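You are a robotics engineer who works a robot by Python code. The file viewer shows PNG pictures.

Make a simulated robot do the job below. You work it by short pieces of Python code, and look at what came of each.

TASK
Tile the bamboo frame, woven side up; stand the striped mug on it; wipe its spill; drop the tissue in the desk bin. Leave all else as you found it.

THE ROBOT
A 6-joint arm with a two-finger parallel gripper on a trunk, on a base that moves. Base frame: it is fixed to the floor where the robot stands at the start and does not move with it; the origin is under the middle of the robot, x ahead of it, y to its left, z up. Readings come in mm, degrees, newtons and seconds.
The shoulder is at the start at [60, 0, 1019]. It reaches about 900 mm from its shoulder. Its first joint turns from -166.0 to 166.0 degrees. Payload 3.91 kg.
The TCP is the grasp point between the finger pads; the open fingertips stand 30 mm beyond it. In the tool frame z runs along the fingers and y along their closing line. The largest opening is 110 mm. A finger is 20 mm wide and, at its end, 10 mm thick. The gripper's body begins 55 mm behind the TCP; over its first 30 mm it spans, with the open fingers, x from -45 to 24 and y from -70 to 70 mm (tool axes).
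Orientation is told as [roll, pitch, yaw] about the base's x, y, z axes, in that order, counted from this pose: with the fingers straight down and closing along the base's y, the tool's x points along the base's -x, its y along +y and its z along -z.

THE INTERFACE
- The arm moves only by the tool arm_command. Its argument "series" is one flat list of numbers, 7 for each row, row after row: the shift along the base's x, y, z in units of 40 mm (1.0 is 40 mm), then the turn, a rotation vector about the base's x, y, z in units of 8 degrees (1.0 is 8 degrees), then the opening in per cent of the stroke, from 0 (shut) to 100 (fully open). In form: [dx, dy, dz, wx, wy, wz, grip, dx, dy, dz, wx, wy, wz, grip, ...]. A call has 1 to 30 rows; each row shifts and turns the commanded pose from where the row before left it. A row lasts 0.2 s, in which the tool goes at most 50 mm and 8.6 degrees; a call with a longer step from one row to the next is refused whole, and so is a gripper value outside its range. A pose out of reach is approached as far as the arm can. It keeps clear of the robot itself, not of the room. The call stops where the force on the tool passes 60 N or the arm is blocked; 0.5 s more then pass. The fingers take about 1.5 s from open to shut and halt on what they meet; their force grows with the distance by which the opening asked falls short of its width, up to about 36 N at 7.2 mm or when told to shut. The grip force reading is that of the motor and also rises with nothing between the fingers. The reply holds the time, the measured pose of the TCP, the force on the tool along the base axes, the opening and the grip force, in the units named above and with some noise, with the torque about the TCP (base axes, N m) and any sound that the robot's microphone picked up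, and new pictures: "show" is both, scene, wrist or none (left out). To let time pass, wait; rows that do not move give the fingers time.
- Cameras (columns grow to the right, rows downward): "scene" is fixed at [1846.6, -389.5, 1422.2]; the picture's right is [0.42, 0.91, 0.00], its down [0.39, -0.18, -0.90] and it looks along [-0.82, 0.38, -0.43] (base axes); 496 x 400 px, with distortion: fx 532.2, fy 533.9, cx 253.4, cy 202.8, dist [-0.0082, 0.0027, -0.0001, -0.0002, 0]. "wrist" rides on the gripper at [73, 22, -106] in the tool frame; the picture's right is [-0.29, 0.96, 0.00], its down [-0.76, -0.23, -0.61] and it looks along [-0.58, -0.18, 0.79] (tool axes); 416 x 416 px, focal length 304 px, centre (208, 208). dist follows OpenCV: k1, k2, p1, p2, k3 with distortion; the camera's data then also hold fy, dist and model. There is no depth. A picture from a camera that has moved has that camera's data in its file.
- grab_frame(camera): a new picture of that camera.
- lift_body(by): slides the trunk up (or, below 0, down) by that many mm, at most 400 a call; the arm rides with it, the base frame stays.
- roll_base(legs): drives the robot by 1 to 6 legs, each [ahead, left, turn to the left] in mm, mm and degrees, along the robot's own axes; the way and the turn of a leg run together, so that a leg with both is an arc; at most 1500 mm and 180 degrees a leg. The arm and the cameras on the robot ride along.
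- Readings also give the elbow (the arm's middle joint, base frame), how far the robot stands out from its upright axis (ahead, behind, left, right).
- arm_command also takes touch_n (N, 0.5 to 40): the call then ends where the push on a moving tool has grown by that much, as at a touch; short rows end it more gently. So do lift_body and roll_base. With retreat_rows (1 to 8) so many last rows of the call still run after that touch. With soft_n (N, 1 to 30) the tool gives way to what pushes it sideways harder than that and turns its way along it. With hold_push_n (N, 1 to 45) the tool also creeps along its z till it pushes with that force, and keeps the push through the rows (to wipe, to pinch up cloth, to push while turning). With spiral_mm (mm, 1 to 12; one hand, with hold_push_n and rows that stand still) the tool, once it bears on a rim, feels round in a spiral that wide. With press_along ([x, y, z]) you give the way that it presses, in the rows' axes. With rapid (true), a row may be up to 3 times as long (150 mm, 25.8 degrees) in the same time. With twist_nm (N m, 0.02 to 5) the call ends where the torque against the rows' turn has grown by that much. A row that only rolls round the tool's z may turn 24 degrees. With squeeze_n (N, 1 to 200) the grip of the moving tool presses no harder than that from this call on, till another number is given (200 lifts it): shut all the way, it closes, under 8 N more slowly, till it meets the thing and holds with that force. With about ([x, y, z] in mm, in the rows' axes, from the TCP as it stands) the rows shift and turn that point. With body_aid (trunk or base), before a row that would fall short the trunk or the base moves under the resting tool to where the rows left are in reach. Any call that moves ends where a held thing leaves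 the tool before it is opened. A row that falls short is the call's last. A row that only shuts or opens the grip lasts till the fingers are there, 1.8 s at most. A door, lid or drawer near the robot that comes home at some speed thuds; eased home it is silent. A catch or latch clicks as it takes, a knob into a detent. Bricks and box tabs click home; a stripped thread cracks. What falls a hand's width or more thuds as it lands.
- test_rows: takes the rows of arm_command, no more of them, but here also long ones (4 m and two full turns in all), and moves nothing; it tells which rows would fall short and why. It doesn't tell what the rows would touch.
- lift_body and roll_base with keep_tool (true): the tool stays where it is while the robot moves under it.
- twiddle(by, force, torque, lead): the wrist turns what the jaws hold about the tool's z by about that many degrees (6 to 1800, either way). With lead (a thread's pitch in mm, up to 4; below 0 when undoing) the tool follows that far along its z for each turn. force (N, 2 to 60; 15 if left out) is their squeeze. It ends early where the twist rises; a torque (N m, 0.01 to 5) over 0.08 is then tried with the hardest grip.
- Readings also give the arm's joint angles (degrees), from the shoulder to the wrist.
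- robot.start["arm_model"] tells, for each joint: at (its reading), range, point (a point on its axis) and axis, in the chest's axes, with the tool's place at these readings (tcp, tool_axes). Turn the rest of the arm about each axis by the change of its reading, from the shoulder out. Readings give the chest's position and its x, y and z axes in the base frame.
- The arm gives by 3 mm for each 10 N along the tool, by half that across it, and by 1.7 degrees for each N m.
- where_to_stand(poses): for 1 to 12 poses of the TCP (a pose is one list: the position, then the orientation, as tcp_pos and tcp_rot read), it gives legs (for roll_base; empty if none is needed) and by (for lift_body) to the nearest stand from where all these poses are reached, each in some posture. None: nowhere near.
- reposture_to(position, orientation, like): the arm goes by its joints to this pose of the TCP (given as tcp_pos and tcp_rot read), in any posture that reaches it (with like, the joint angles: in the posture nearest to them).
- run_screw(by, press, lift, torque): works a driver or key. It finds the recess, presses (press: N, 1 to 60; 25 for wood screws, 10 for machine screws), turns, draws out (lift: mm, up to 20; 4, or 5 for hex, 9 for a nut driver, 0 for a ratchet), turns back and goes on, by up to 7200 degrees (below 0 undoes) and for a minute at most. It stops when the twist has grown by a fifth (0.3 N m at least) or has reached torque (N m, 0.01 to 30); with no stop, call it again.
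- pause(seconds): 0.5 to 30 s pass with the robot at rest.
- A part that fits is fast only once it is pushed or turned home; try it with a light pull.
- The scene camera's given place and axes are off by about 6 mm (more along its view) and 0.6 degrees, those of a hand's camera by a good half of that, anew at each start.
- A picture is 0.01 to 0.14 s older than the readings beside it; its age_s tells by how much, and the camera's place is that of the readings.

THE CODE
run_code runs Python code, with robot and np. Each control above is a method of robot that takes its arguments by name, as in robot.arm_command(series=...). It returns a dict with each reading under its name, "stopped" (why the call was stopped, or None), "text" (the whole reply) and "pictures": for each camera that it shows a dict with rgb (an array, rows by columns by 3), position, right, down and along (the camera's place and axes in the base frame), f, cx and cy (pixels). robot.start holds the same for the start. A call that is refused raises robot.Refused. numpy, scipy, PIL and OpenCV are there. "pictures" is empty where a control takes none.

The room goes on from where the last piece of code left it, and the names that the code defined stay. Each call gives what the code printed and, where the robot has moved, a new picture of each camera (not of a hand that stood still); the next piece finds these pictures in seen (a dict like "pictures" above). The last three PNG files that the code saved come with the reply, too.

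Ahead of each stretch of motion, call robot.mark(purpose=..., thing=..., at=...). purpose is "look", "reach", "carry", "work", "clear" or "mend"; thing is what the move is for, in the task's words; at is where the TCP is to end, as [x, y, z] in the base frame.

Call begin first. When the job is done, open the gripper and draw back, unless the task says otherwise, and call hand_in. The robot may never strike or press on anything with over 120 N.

Request:
begin()

```text
The code runs in /workdir/runs/start0.
time_s: 0.0
tcp_pos: [367.0, -266.2, 1076.0]
tcp_rot: [0.1, -0.1, 0.0]
wrist_force: [0.5, -0.3, 0.6]
moment: [0.01, -0.01, 0.02]
width: 109.8
finger_force: 0.0
joint angles: [40.8, 17.7, 0.0, 83.2, 0.0, 79.1, -40.8]
elbow: [120.2, -53.1, 1374.4]
trunk travel left (down, up): [-459.0, 131.0]
robot x, y, heading: [4.1, 2.8, 0.2]
stands out: [423.0, 296.0, 296.0, 336.0]
chest position: [0.5, 0.1, 1019.0]
chest axes: [[1.0, 0.0, -0.0003], [0.0, 1.0, 0.0001], [0.0003, -0.0001, 1.0]]
at 0 s; pictures: scene, wrist
```

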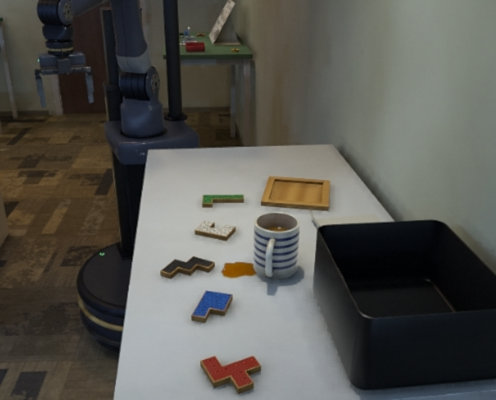

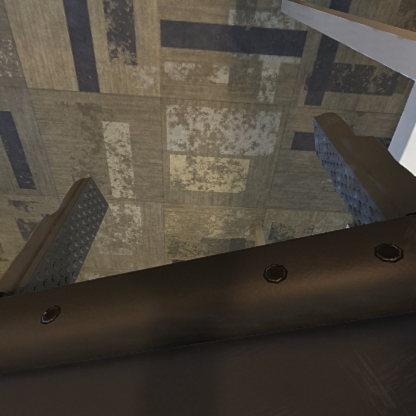

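```python
from PIL import Image
import cv2, os
s=robot.start
for k,v in s.items():
    if k!='pictures': print(k, v)
for k,v in s['pictures'].items():
    print(k,{a:b for a,b in v.items() if a!='rgb'})
im=s['pictures']['scene']['rgb']
Image.fromarray(im).resize((1488,1200),Image.LANCZOS).save('a.png')
Image.fromarray(im[160:300,150:400]).resize((1500,840),Image.LANCZOS).save('b.png')
print(os.listdir('.'))
```

```text
stopped None
text time_s: 0.0
tcp_pos: [367.0, -266.2, 1076.0]
tcp_rot: [0.1, -0.1, 0.0]
wrist_force: [0.5, -0.3, 0.6]
moment: [0.01, -0.01, 0.02]
width: 109.8
finger_force: 0.0
joint angles: [40.8, 17.7, 0.0, 83.2, 0.0, 79.1, -40.8]
elbow: [120.2, -53.1, 1374.4]
trunk travel left (down, up): [-459.0, 131.0]
robot x, y, heading: [4.1, 2.8, 0.2]
stands out: [423.0, 296.0, 296.0, 336.0]
chest position: [0.5, 0.1, 1019.0]
chest axes: [[1.0, 0.0, -0.0003], [0.0, 1.0, 0.0001], [0.0003, -0.0001, 1.0]]
time_s 0.0
tcp_pos [367.0, -266.2, 1076.0]
tcp_rot [0.1, -0.1, 0.0]
wrist_force [0.5, -0.3, 0.6]
moment [0.01, -0.01, 0.02]
width 109.8
finger_force 0.0
joint angles [40.8, 17.7, 0.0, 83.2, 0.0, 79.1, -40.8]
elbow [120.2, -53.1, 1374.4]
trunk travel left (down, up) [-459.0, 131.0]
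robot x, y, heading [4.1, 2.8, 0.2]
stands out [423.0, 296.0, 296.0, 336.0]
chest position [0.5, 0.1, 1019.0]
chest axes [[1.0, 0.0, -0.0003], [0.0, 1.0, 0.0001], [0.0003, -0.0001, 1.0]]
arm_model {'at': [40.8, 17.73, 0.0, 83.21, 0.0, 79.05, -40.8], 'range': [[-164.0, 164.0], [-84.0, 118.0], [0.0, 0.0], [2.0, 152.0], [-164.0, 164.0], [-115.0, 115.0], [-172.0, 172.0]], 'point': [[59.7, 0.1, -165.4], [59.7, 0.1, 0.2], [84.8, -21.6, 104.2], [121.8, -53.7, 356.0], [197.5, -118.9, 306.2], [367.3, -265.5, 262.9], [367.3, -265.5, 192.9]], 'axis': [[0.0003, -0.0001, -1.0], [0.6534, 0.757, 0.0002], [0.0, 0.0, 0.0], [0.6534, 0.757, 0.0002], [0.7433, -0.6415, -0.1896], [0.6534, 0.757, 0.0001], [0.0003, -0.0002, -1.0]], 'slides': [False, False, False, False, False, False, False], 'tcp': [367.4, -265.5, 57.9], 'tool_axes': [[-1.0, 0.0, -0.0003], [0.0, 1.0, -0.0002], [0.0003, -0.0002, -1.0]]}
scene {'position': array([1846.6, -389.5, 1422.2]), 'right': array([0.4159, 0.9094, 0.    ]), 'down': array([ 0.3892, -0.178 , -0.9038]), 'along': array([-0.8219,  0.3759, -0.428 ]), 'f': 532.2, 'cx': 253.4, 'cy': 202.8, 'fy': 533.9, 'dist': array([-0.0082,  0.0027, -0.0001, -0.0002,  0.    ]), 'model': 'radial', 'age_s': 0.04}
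wrist {'position': array([ 295.7, -242.7, 1181.4]), 'right': array([2.902e-01, 9.570e-01, 5.000e-04]), 'down': array([ 0.7601, -0.2309,  0.6074]), 'along': array([ 0.5814, -0.1759, -0.7943]), 'f': 304.3, 'cx': 208.0, 'cy': 208.0, 'age_s': 0.027}
['now.json', '.link', '.new', 'a.png', '.mark', '.shown', 'printed.txt', 'pics', 'b.png']
at 0 s; pictures: a.png, b.png
```

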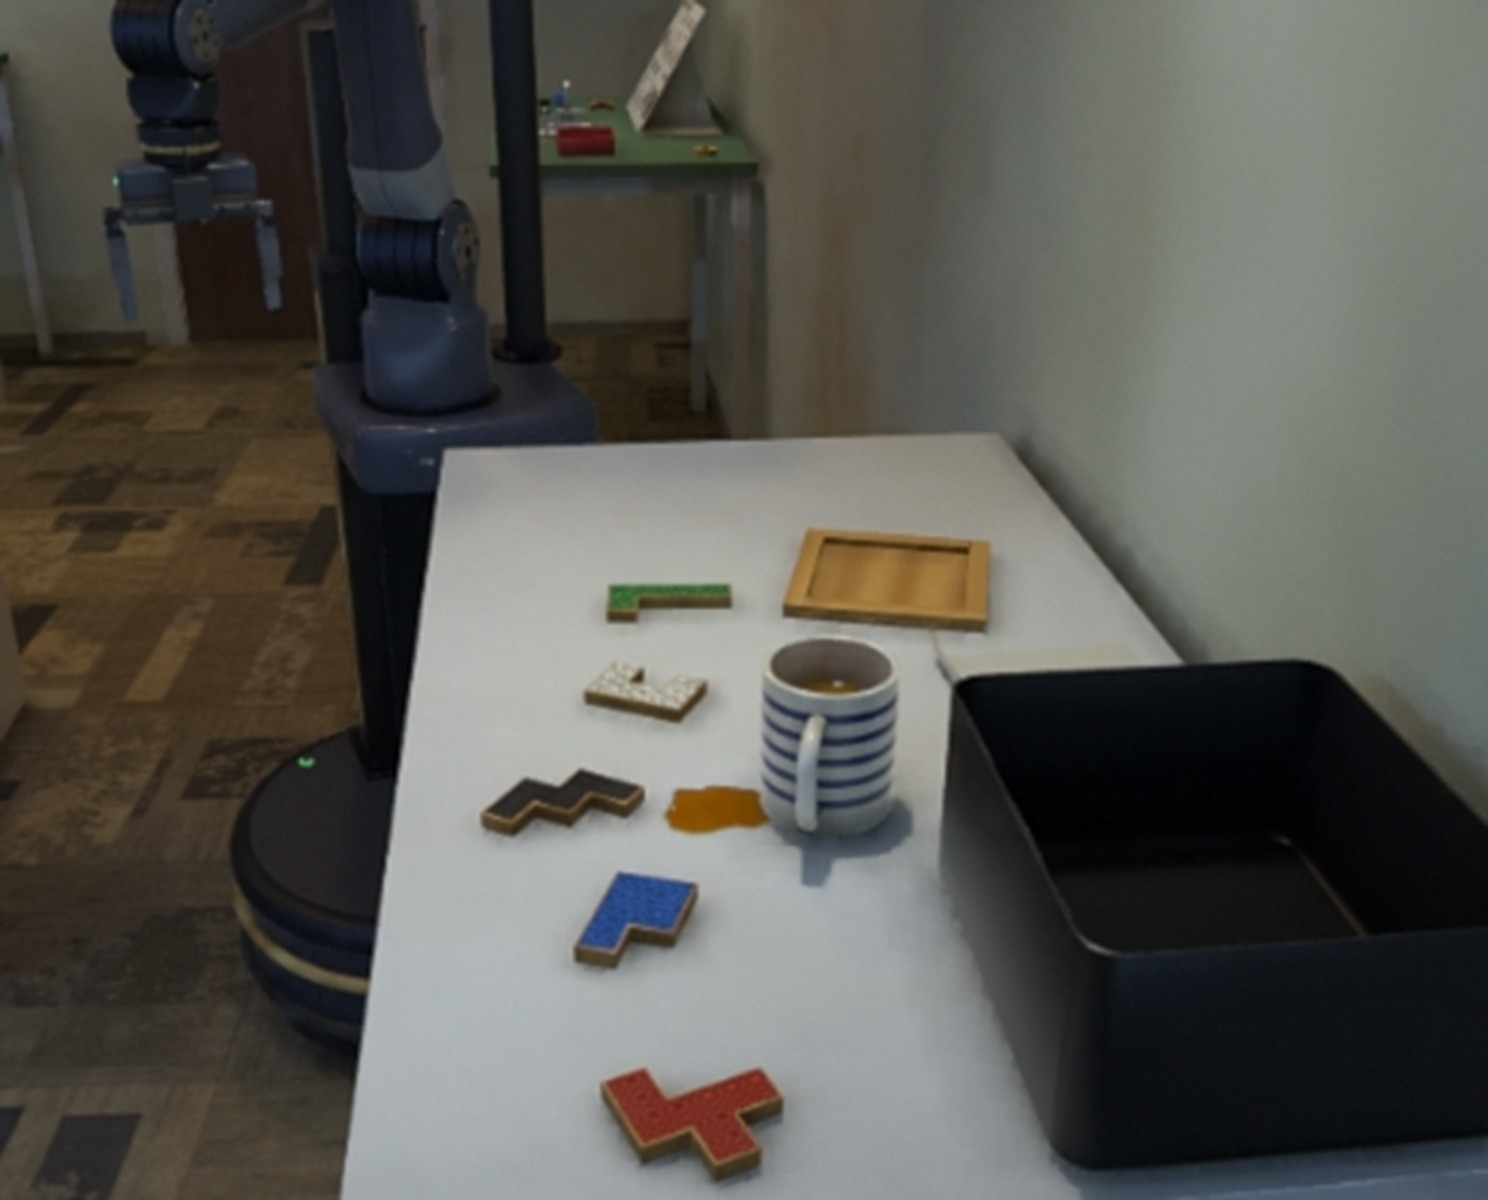

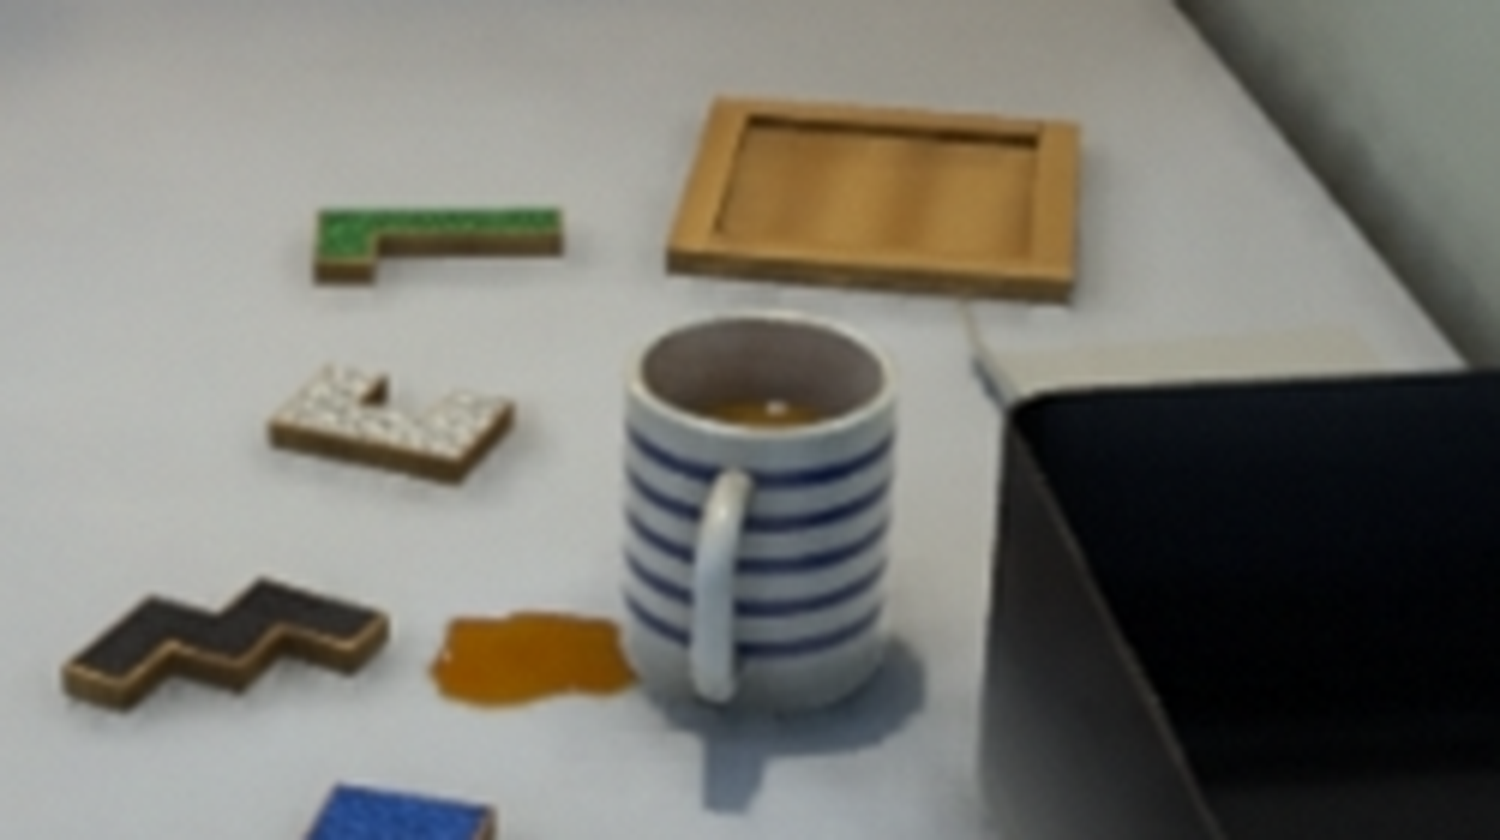

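```python
from scipy.spatial.transform import Rotation as Rot
def avg(cam,n=6):
    ps=[robot.grab_frame(camera=cam)['pictures'][cam] for _ in range(n)]
    p=dict(ps[-1]); p['rgb']=np.mean([q['rgb'].astype(float) for q in ps],0).round().astype(np.uint8)
    for k in ['position','right','down','along']:
        p[k]=np.mean([q[k] for q in ps],0)
    return p
def KD(p):
    K=np.array([[p['f'],0,p['cx']],[0,p.get('fy',p['f']),p['cy']],[0,0,1.]])
    D=np.array(p.get('dist',np.zeros(5)),float)
    return K,D
def RM(p): return np.array([p['right'],p['down'],p['along']],float)
def ray(p,uv):
    K,D=KD(p); uv=np.array(uv,float).reshape(-1,1,2)
    n=cv2.undistortPoints(uv,K,D).reshape(-1,2)
    return np.c_[n,np.ones(len(n))]@RM(p)
def onz(p,uv,z):
    d=ray(p,uv); o=np.array(p['position'],float)
    t=(z-o[2])/d[:,2]
    return o+d*t[:,None]
def proj(p,X):
    K,D=KD(p); X=np.array(X,float).reshape(-1,3)
    c=(X-np.array(p['position']))@RM(p).T
    x=c[:,0]/c[:,2]; y=c[:,1]/c[:,2]; r2=x*x+y*y
    k=1+D[0]*r2+D[1]*r2*r2+D[4]*r2**3
    xd=x*k+2*D[2]*x*y+D[3]*(r2+2*x*x); yd=y*k+D[2]*(r2+2*y*y)+2*D[3]*x*y
    return np.c_[K[0,0]*xd+K[0,2],K[1,1]*yd+K[1,2]]
def ortho(p,z,x0,x1,y0,y1,s=2):
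    # picture right = +x, picture up = +y
    xs=x0+(np.arange(int((x1-x0)*s))+.5)/s; ys=y1-(np.arange(int((y1-y0)*s))+.5)/s
    X,Y=np.meshgrid(xs,ys)
    uv=proj(p,np.c_[X.ravel(),Y.ravel(),np.full(X.size,z)]).astype(np.float32)
    return cv2.remap(p['rgb'],uv[:,0].reshape(X.shape),uv[:,1].reshape(X.shape),cv2.INTER_CUBIC)
def crop(p,u0,u1,v0,v1,s,name,gam=1.0):
    a=p['rgb'][v0:v1,u0:u1]
    if gam!=1: a=((a/255.)**gam*255).astype(np.uint8)
    Image.fromarray(a).resize(((u1-u0)*s,(v1-v0)*s),Image.BICUBIC).save(name)
S0=avg('scene',10); W0=avg('wrist',6)
crop(S0,150,270,185,330,9,'a.png',0.8)
crop(W0,0,416,0,416,3,'b.png',0.8)
crop(S0,250,410,165,245,9,'c.png',1)
for z in [700,750,800,850,900]:
    print(z, onz(S0,[(147.5,149.5),(332,144),(114,399)],z).round(0).tolist(), onz(W0,[(398,113),(415,85),(400,172)],z).round(0).tolist())
```

```text
700 [[-171.0, 65.0, 700.0], [80.0, 776.0, 700.0], [1099.0, -321.0, 700.0]] [[553.0, -1.0, 700.0], [514.0, 21.0, 700.0], [671.0, 10.0, 700.0]]
750 [[-31.0, 34.0, 750.0], [202.0, 695.0, 750.0], [1150.0, -326.0, 750.0]] [[526.0, -26.0, 750.0], [491.0, -7.0, 750.0], [632.0, -16.0, 750.0]]
800 [[108.0, 2.0, 800.0], [325.0, 614.0, 800.0], [1202.0, -331.0, 800.0]] [[499.0, -51.0, 800.0], [469.0, -34.0, 800.0], [593.0, -42.0, 800.0]]
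850 [[248.0, -29.0, 850.0], [447.0, 534.0, 850.0], [1254.0, -335.0, 850.0]] [[473.0, -76.0, 850.0], [446.0, -61.0, 850.0], [554.0, -68.0, 850.0]]
900 [[388.0, -61.0, 900.0], [569.0, 453.0, 900.0], [1306.0, -340.0, 900.0]] [[446.0, -101.0, 900.0], [423.0, -89.0, 900.0], [515.0, -95.0, 900.0]]
at 0 s; pictures: a.png, b.png, c.png
```

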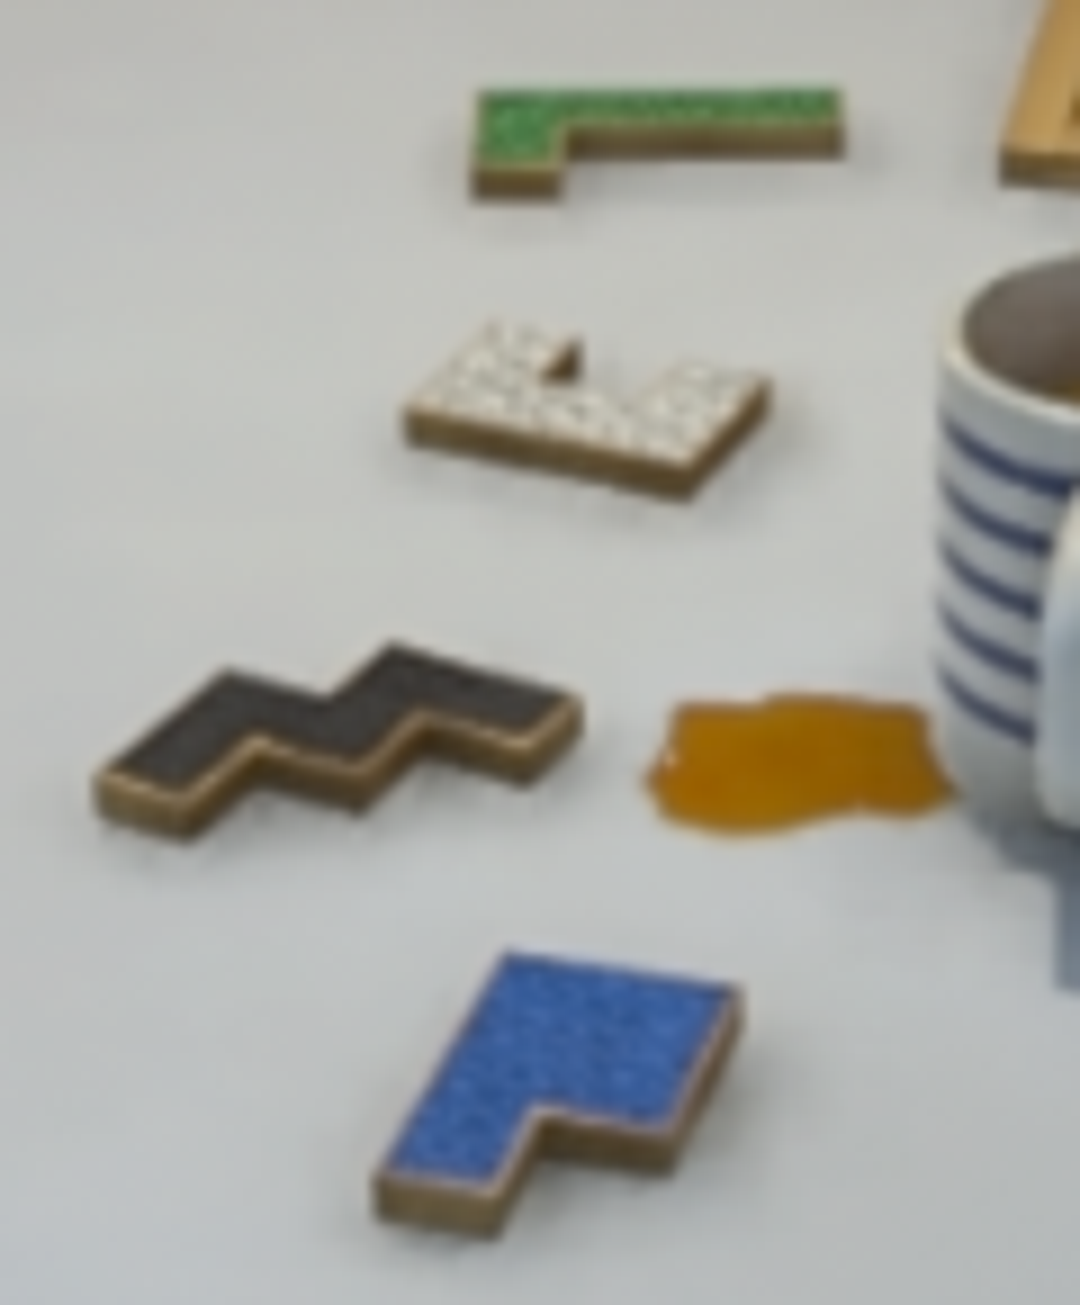

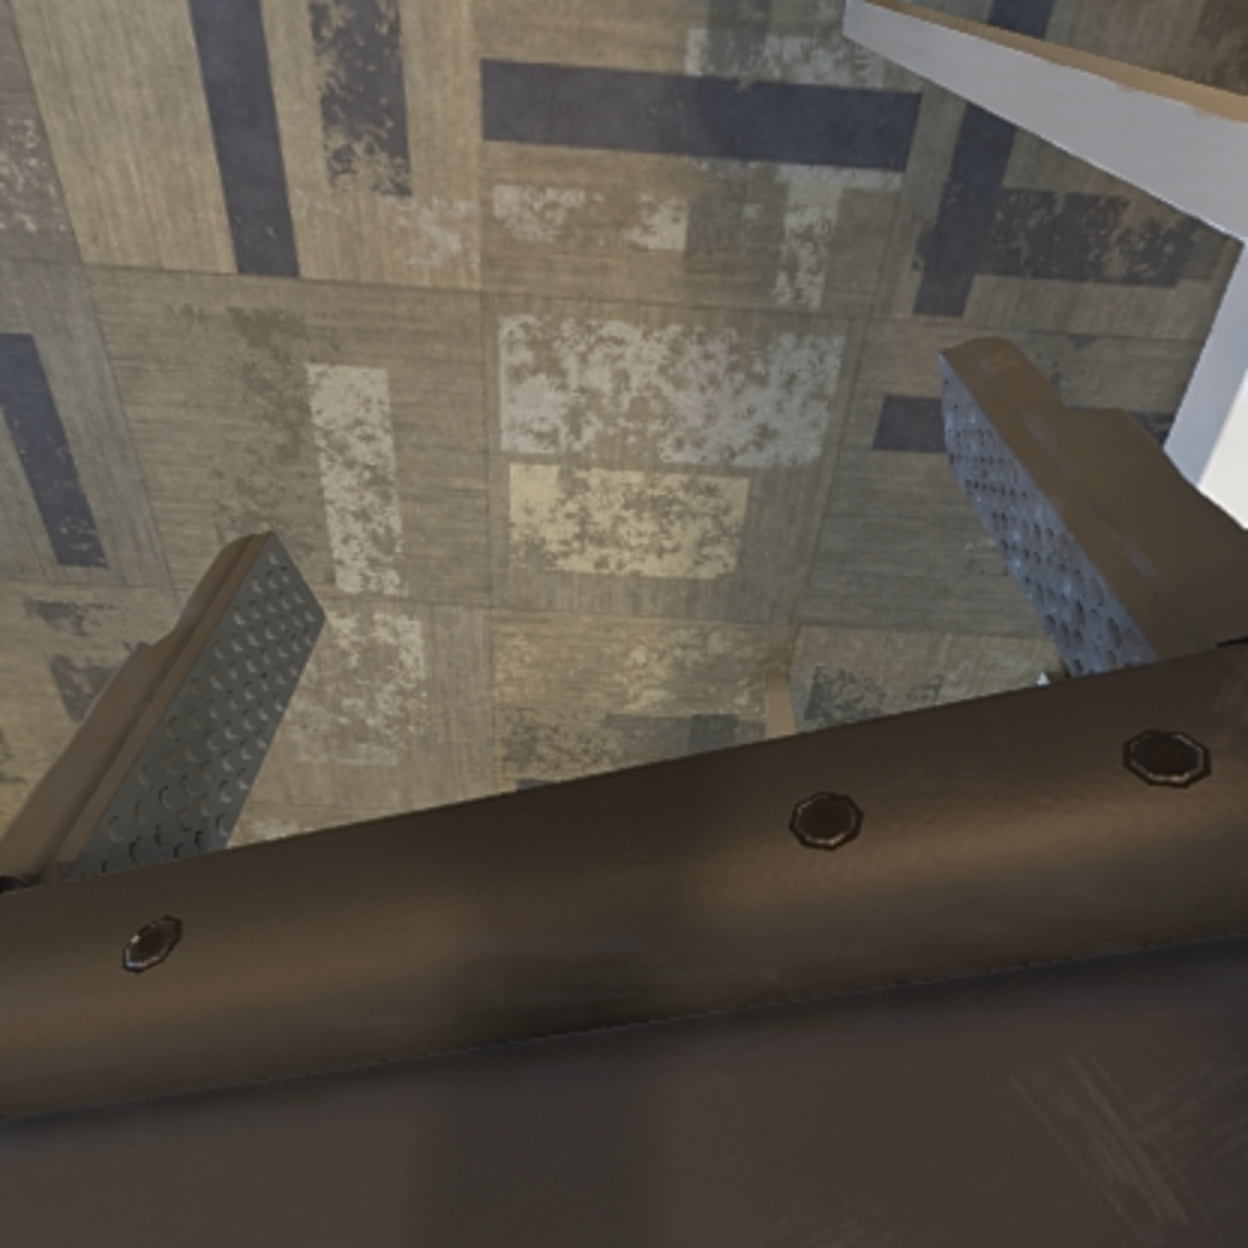

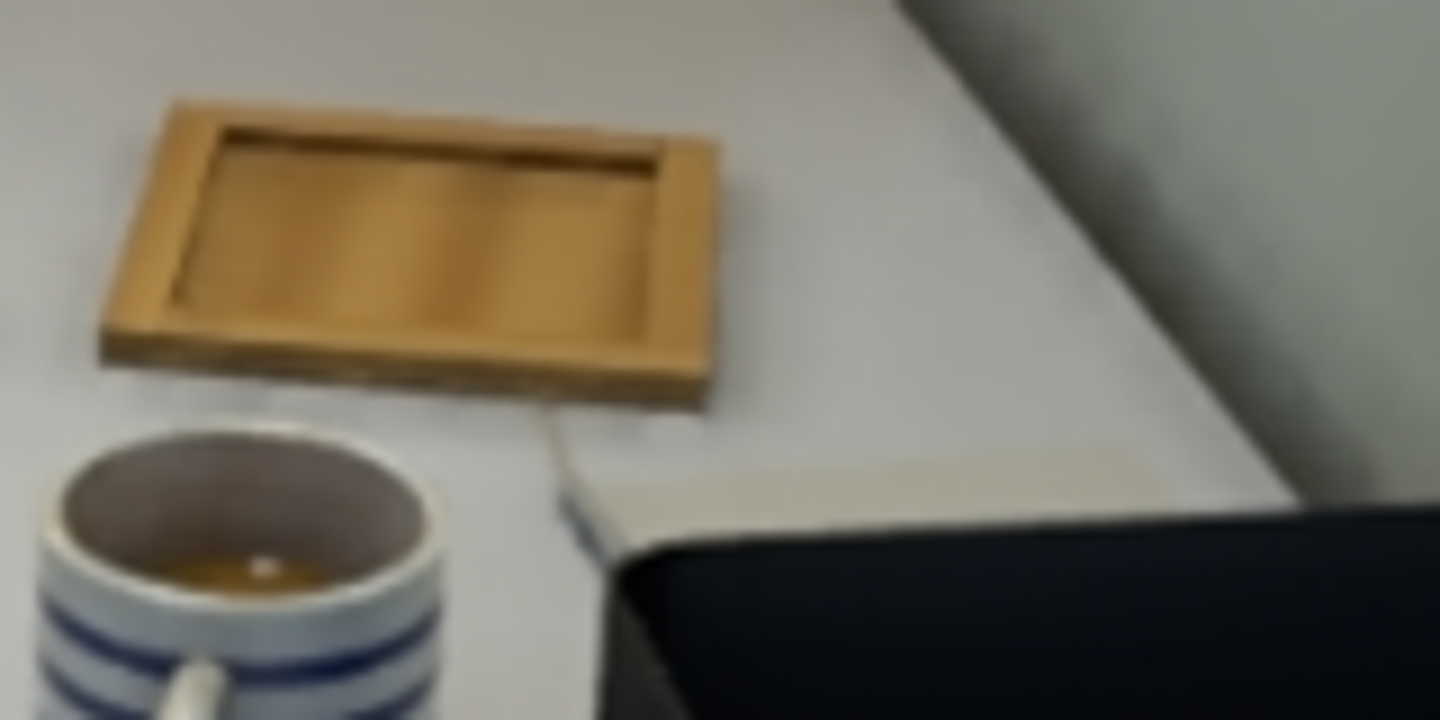

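```python
def grid(im,x0,x1,y0,y1,s,step=50):
    im=np.ascontiguousarray(im).copy()
    for x in np.arange(np.ceil(x0/step)*step,x1,step):
        u=int((x-x0)*s); cv2.line(im,(u,0),(u,12),(255,255,0),1); cv2.putText(im,str(int(x)),(u+2,24),0,0.4,(255,255,0),1)
        for y in np.arange(np.ceil(y0/step)*step,y1,step):
            v=int((y1-y)*s); cv2.drawMarker(im,(u,v),(255,0,255),cv2.MARKER_CROSS,6,1)
    for y in np.arange(np.ceil(y0/step)*step,y1,step):
        v=int((y1-y)*s); cv2.putText(im,str(int(y)),(2,v),0,0.4,(255,255,0),1)
    return im
def top(p,z,x0,x1,y0,y1,s,name,step=50):
    im=grid(ortho(p,z,x0,x1,y0,y1,s),x0,x1,y0,y1,s,step); Image.fromarray(im).save(name); return im
top(S0,910,350,1450,-400,500,1.4,'a.png')
for z in [890,895,900,905,910]:
    a,b=onz(S0,[(147.7,150),(113.8,399)],z); w=onz(W0,[(400,161),(415,120)],z)
    d=(b-a)/np.linalg.norm(b-a); print(z,[round(float(np.cross(d,q-a)[2]),1) for q in w])
```

```text
890 [8.0, 5.2]
895 [3.3, 0.6]
900 [-1.3, -3.9]
905 [-5.9, -8.5]
910 [-10.5, -13.1]
at 0 s; pictures: a.png
```

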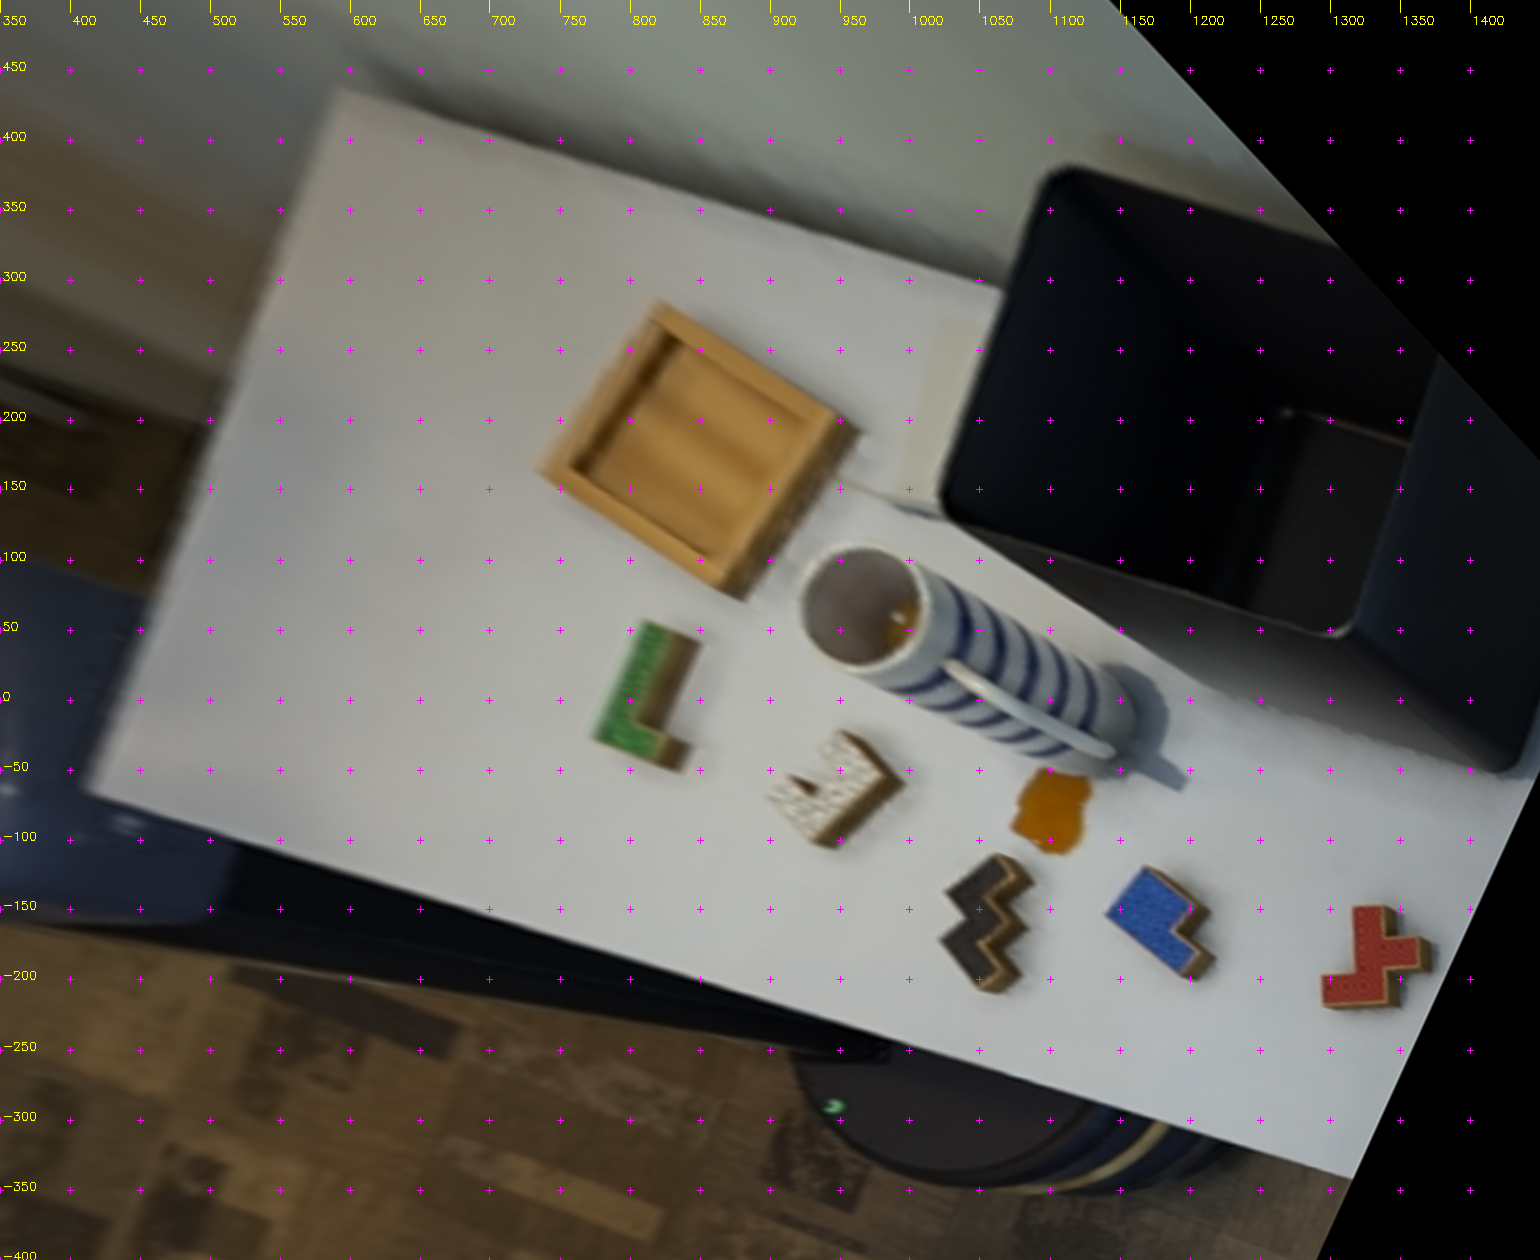

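```python
a=top(W0,0,-600,2000,-1600,400,0.35,'x.png',200); b=top(S0,0,-600,2000,-1600,400,0.35,'x.png',200)
os.remove('x.png')
Image.fromarray(np.vstack([a,b])).save('a.png')
print('legs',onz(W0,[(283,10),(260,222)],0).round())
for z in (830,854): print('chest',onz(S0,[(115,143),(198,135),(105,122),(128,150)],z).round())
shapes={'L':[(0,0),(1,0),(0,1),(0,2),(0,3)],'U':[(0,0),(1,0),(2,0),(0,1),(2,1)],'W':[(0,0),(1,0),(1,1),(2,1),(2,2)],
 'P':[(0,0),(1,0),(2,0),(0,1),(1,1)],'F':[(0,0),(1,0),(1,1),(2,1),(1,2)]}
def norm(c):
    mx=min(a for a,b in c); my=min(b for a,b in c); return tuple(sorted((a-mx,b-my) for a,b in c))
def rots(c,flip=False):
    out={}
    for f in ([0,1] if flip else [0]):
        d=[(-a,b) for a,b in c] if f else list(c)
        for k in range(4):
            out.setdefault(norm(d),(k,f)); d=[(-b,a) for a,b in d]
    return out
def solve(flip):
    sols=[]
    def rec(free,left,pl):
        if not free: sols.append(dict(pl)); return
        c0=min(free)
        for n in left:
            for r,kf in rots(shapes[n],flip).items():
                dx,dy=c0[0]-r[0][0],c0[1]-r[0][1]
                cs={(a+dx,b+dy) for a,b in r}
                if cs<=free: rec(free-cs,[m for m in left if m!=n],pl+[(n,(kf,cs))])
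    rec({(i,j) for i in range(5) for j in range(5)},list(shapes),[])
    return sols
sols=solve(True)
for so in sols:
    print({n:v[0] for n,v in so.items()})
    for j in range(4,-1,-1): print(' '.join(next(n for n in so if (i,j) in so[n][1]) for i in range(5)))
print(robot.where_to_stand(poses=[[845,230,940,0,0,73],[800,170,940,0,0,73],[805,0,930,0,0,73],[1050,-160,930,0,0,73],[1330,-190,930,0,0,73],[1050,160,930,0,0,73],[1300,80,1100,0,0,73]]))
```

```text
legs [[ 453.  -34.    0.]
 [1322. -278.    0.]]
chest [[  82. -101.  830.]
 [ 117.  185.  830.]
 [-181.  -86.  830.]
 [ 170.  -76.  830.]]
chest [[ 153. -113.  854.]
 [ 187.  162.  854.]
 [ -99.  -98.  854.]
 [ 238.  -89.  854.]]
{'L': (0, 0), 'W': (1, 0), 'F': (3, 0), 'P': (2, 0), 'U': (1, 0)}
W W P P P
L W W P P
L F W U U
L F F F U
L L F U U
{'L': (3, 1), 'F': (0, 1), 'U': (2, 0), 'W': (1, 0), 'P': (1, 1)}
U U U P P
U F U P P
F F W W P
L F F W W
L L L L W
{'U': (0, 0), 'F': (2, 0), 'L': (3, 0), 'W': (0, 0), 'P': (1, 0)}
L L L L W
L F F W W
F F W W P
U F U P P
U U U P P
{'U': (3, 0), 'P': (2, 1), 'F': (1, 1), 'W': (2, 0), 'L': (0, 1)}
P P P W W
P P W W L
U U W F L
U F F F L
U U F L L
{'W': (0, 0), 'L': (2, 1), 'F': (3, 1), 'P': (0, 1), 'U': (1, 0)}
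L L F U U
L F F F U
L F W U U
L W W P P
W W P P P
{'W': (2, 0), 'P': (3, 0), 'L': (1, 0), 'F': (0, 0), 'U': (2, 0)}
P P U U U
P P U F U
P W W F F
W W F F L
W L L L L
{'P': (0, 0), 'U': (3, 0), 'F': (1, 0), 'W': (3, 0), 'L': (2, 0)}
U U F L L
U F F F L
U U W F L
P P W W L
P P P W W
{'P': (3, 1), 'W': (3, 0), 'L': (1, 1), 'U': (0, 0), 'F': (2, 1)}
W L L L L
W W F F L
P W W F F
P P U F U
P P U U U
{'stopped': None, 'text': 'legs: [[825.0, -225.0, 0.0], [0.0, 0.0, 60.0]]\nby: 0.0', 'legs': [[825.0, -225.0, 0.0], [0.0, 0.0, 60.0]], 'by': 0.0, 'pictures': {}}
at 0 s; pictures: scene, wrist, a.png
```

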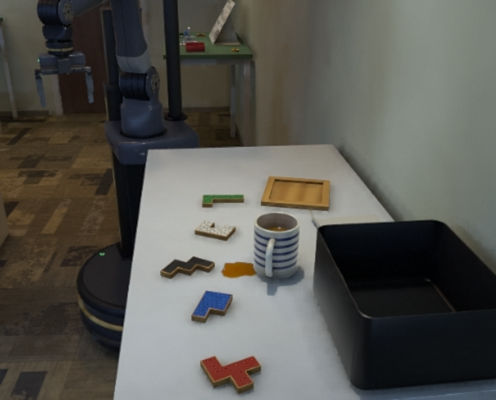

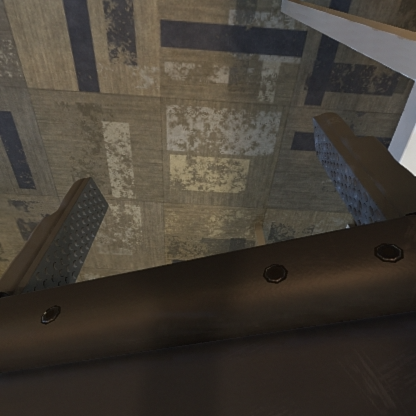

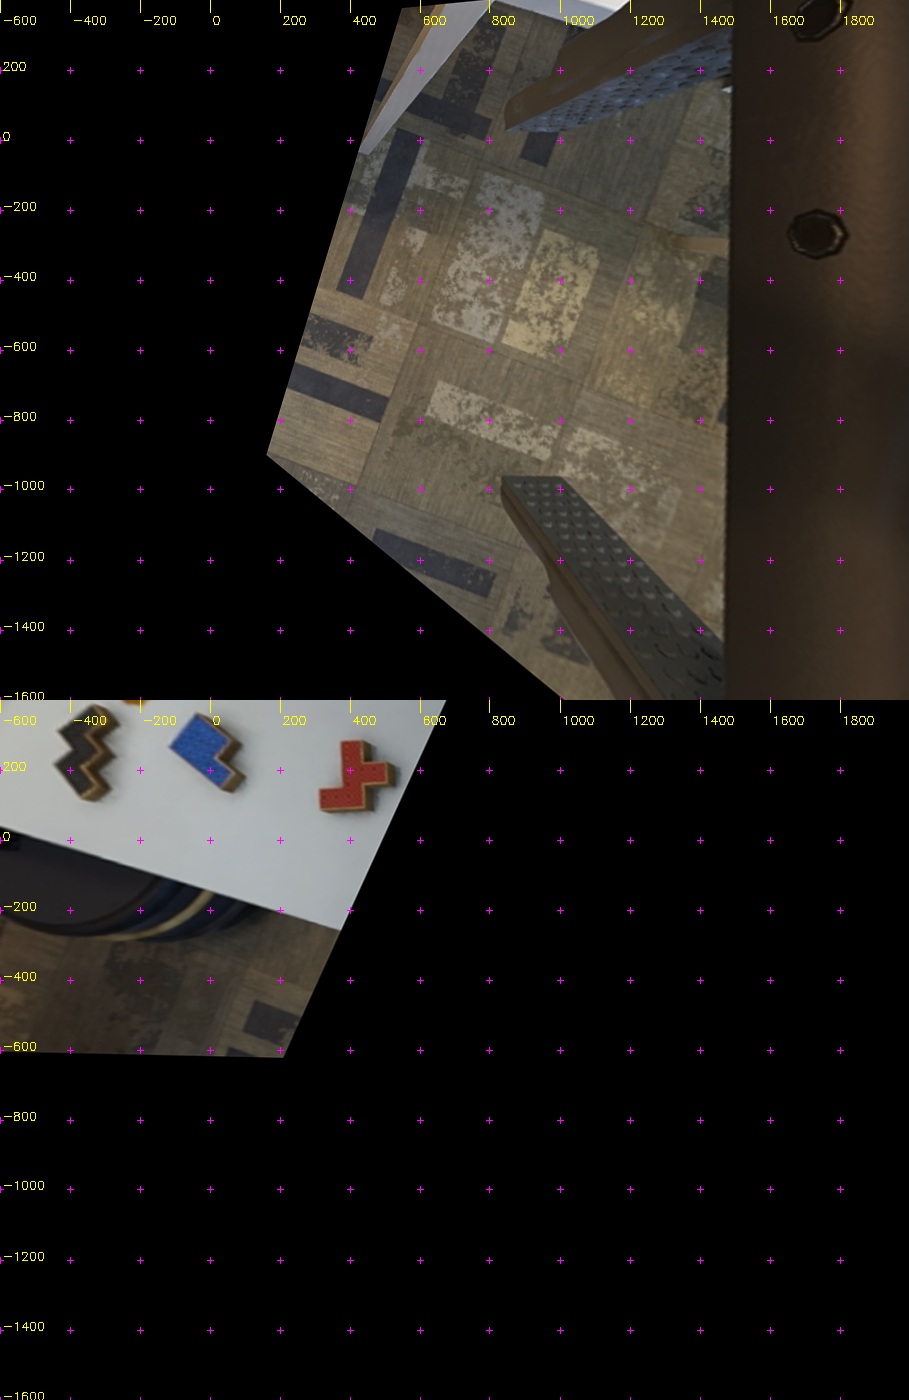

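```python
th=np.radians(73); V=np.array([[np.sin(th),-(1-np.cos(th))],[1-np.cos(th),np.sin(th)]])/th
al=np.linalg.solve(V,np.array([808,-468])-np.array([50,-220])); print(al)
robot.mark(purpose='reach',thing='tiles on the desk',at=[1169,-195,1076])
r=robot.roll_base(legs=[[50,-220,0],[float(al[0]),float(al[1]),73]])
print(r['text'])
```

```text
[ 494.58799289 -696.3876964 ]
time_s: 5.8
tcp_pos: [1168.5, -201.6, 1076.1]
tcp_rot: [-0.1, 0.1, 73.6]
wrist_force: [1.1, 0.4, -0.9]
moment: [-0.02, -0.02, -0.03]
width: 109.8
finger_force: 0.0
joint angles: [40.8, 17.8, 0.0, 83.2, 0.0, 79.1, -40.8]
elbow: [897.2, -381.1, 1373.2]
trunk travel left (down, up): [-459.0, 131.0]
robot x, y, heading: [810.6, -478.3, 73.4]
stands out: [423.0, 296.0, 296.0, 336.0]
chest position: [809.3, -480.2, 1018.1]
chest axes: [[0.282, 0.9594, -0.0006], [-0.9594, 0.282, 0.0002], [0.0004, 0.0005, 1.0]]
cut short: leg 2
at 6 s; pictures: scene, wrist
```

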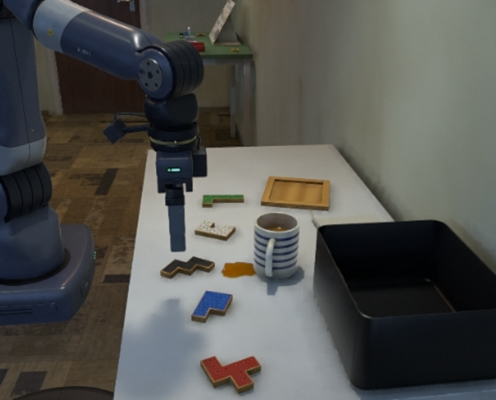

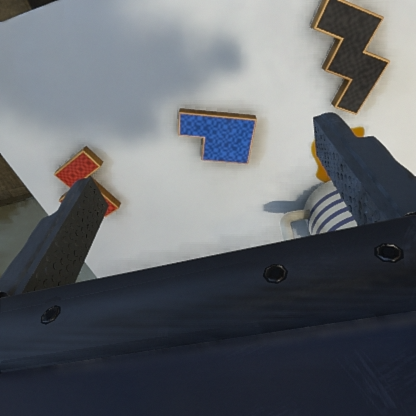

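```python
print(r['stopped'], {k:v for k,v in r.items() if k not in('pictures','text')})
W1=avg('wrist',10); S1=avg('scene',6)
crop(W1,300,400,0,120,10,'a.png',0.5)
crop(W1,165,270,95,175,10,'b.png',0.8)
top(W1,908,980,1420,-350,50,3,'c.png')
```

```text
None {'stopped': None, 'time_s': 5.8, 'tcp_pos': [1168.5, -201.6, 1076.1], 'tcp_rot': [-0.1, 0.1, 73.6], 'wrist_force': [1.1, 0.4, -0.9], 'moment': [-0.02, -0.02, -0.03], 'width': 109.8, 'finger_force': 0.0, 'joint angles': [40.8, 17.8, 0.0, 83.2, 0.0, 79.1, -40.8], 'elbow': [897.2, -381.1, 1373.2], 'trunk travel left (down, up)': [-459.0, 131.0], 'robot x, y, heading': [810.6, -478.3, 73.4], 'stands out': [423.0, 296.0, 296.0, 336.0], 'chest position': [809.3, -480.2, 1018.1], 'chest axes': [[0.282, 0.9594, -0.0006], [-0.9594, 0.282, 0.0002], [0.0004, 0.0005, 1.0]], 'cut short': 'leg 2'}
at 6 s; pictures: a.png, b.png, c.png
```

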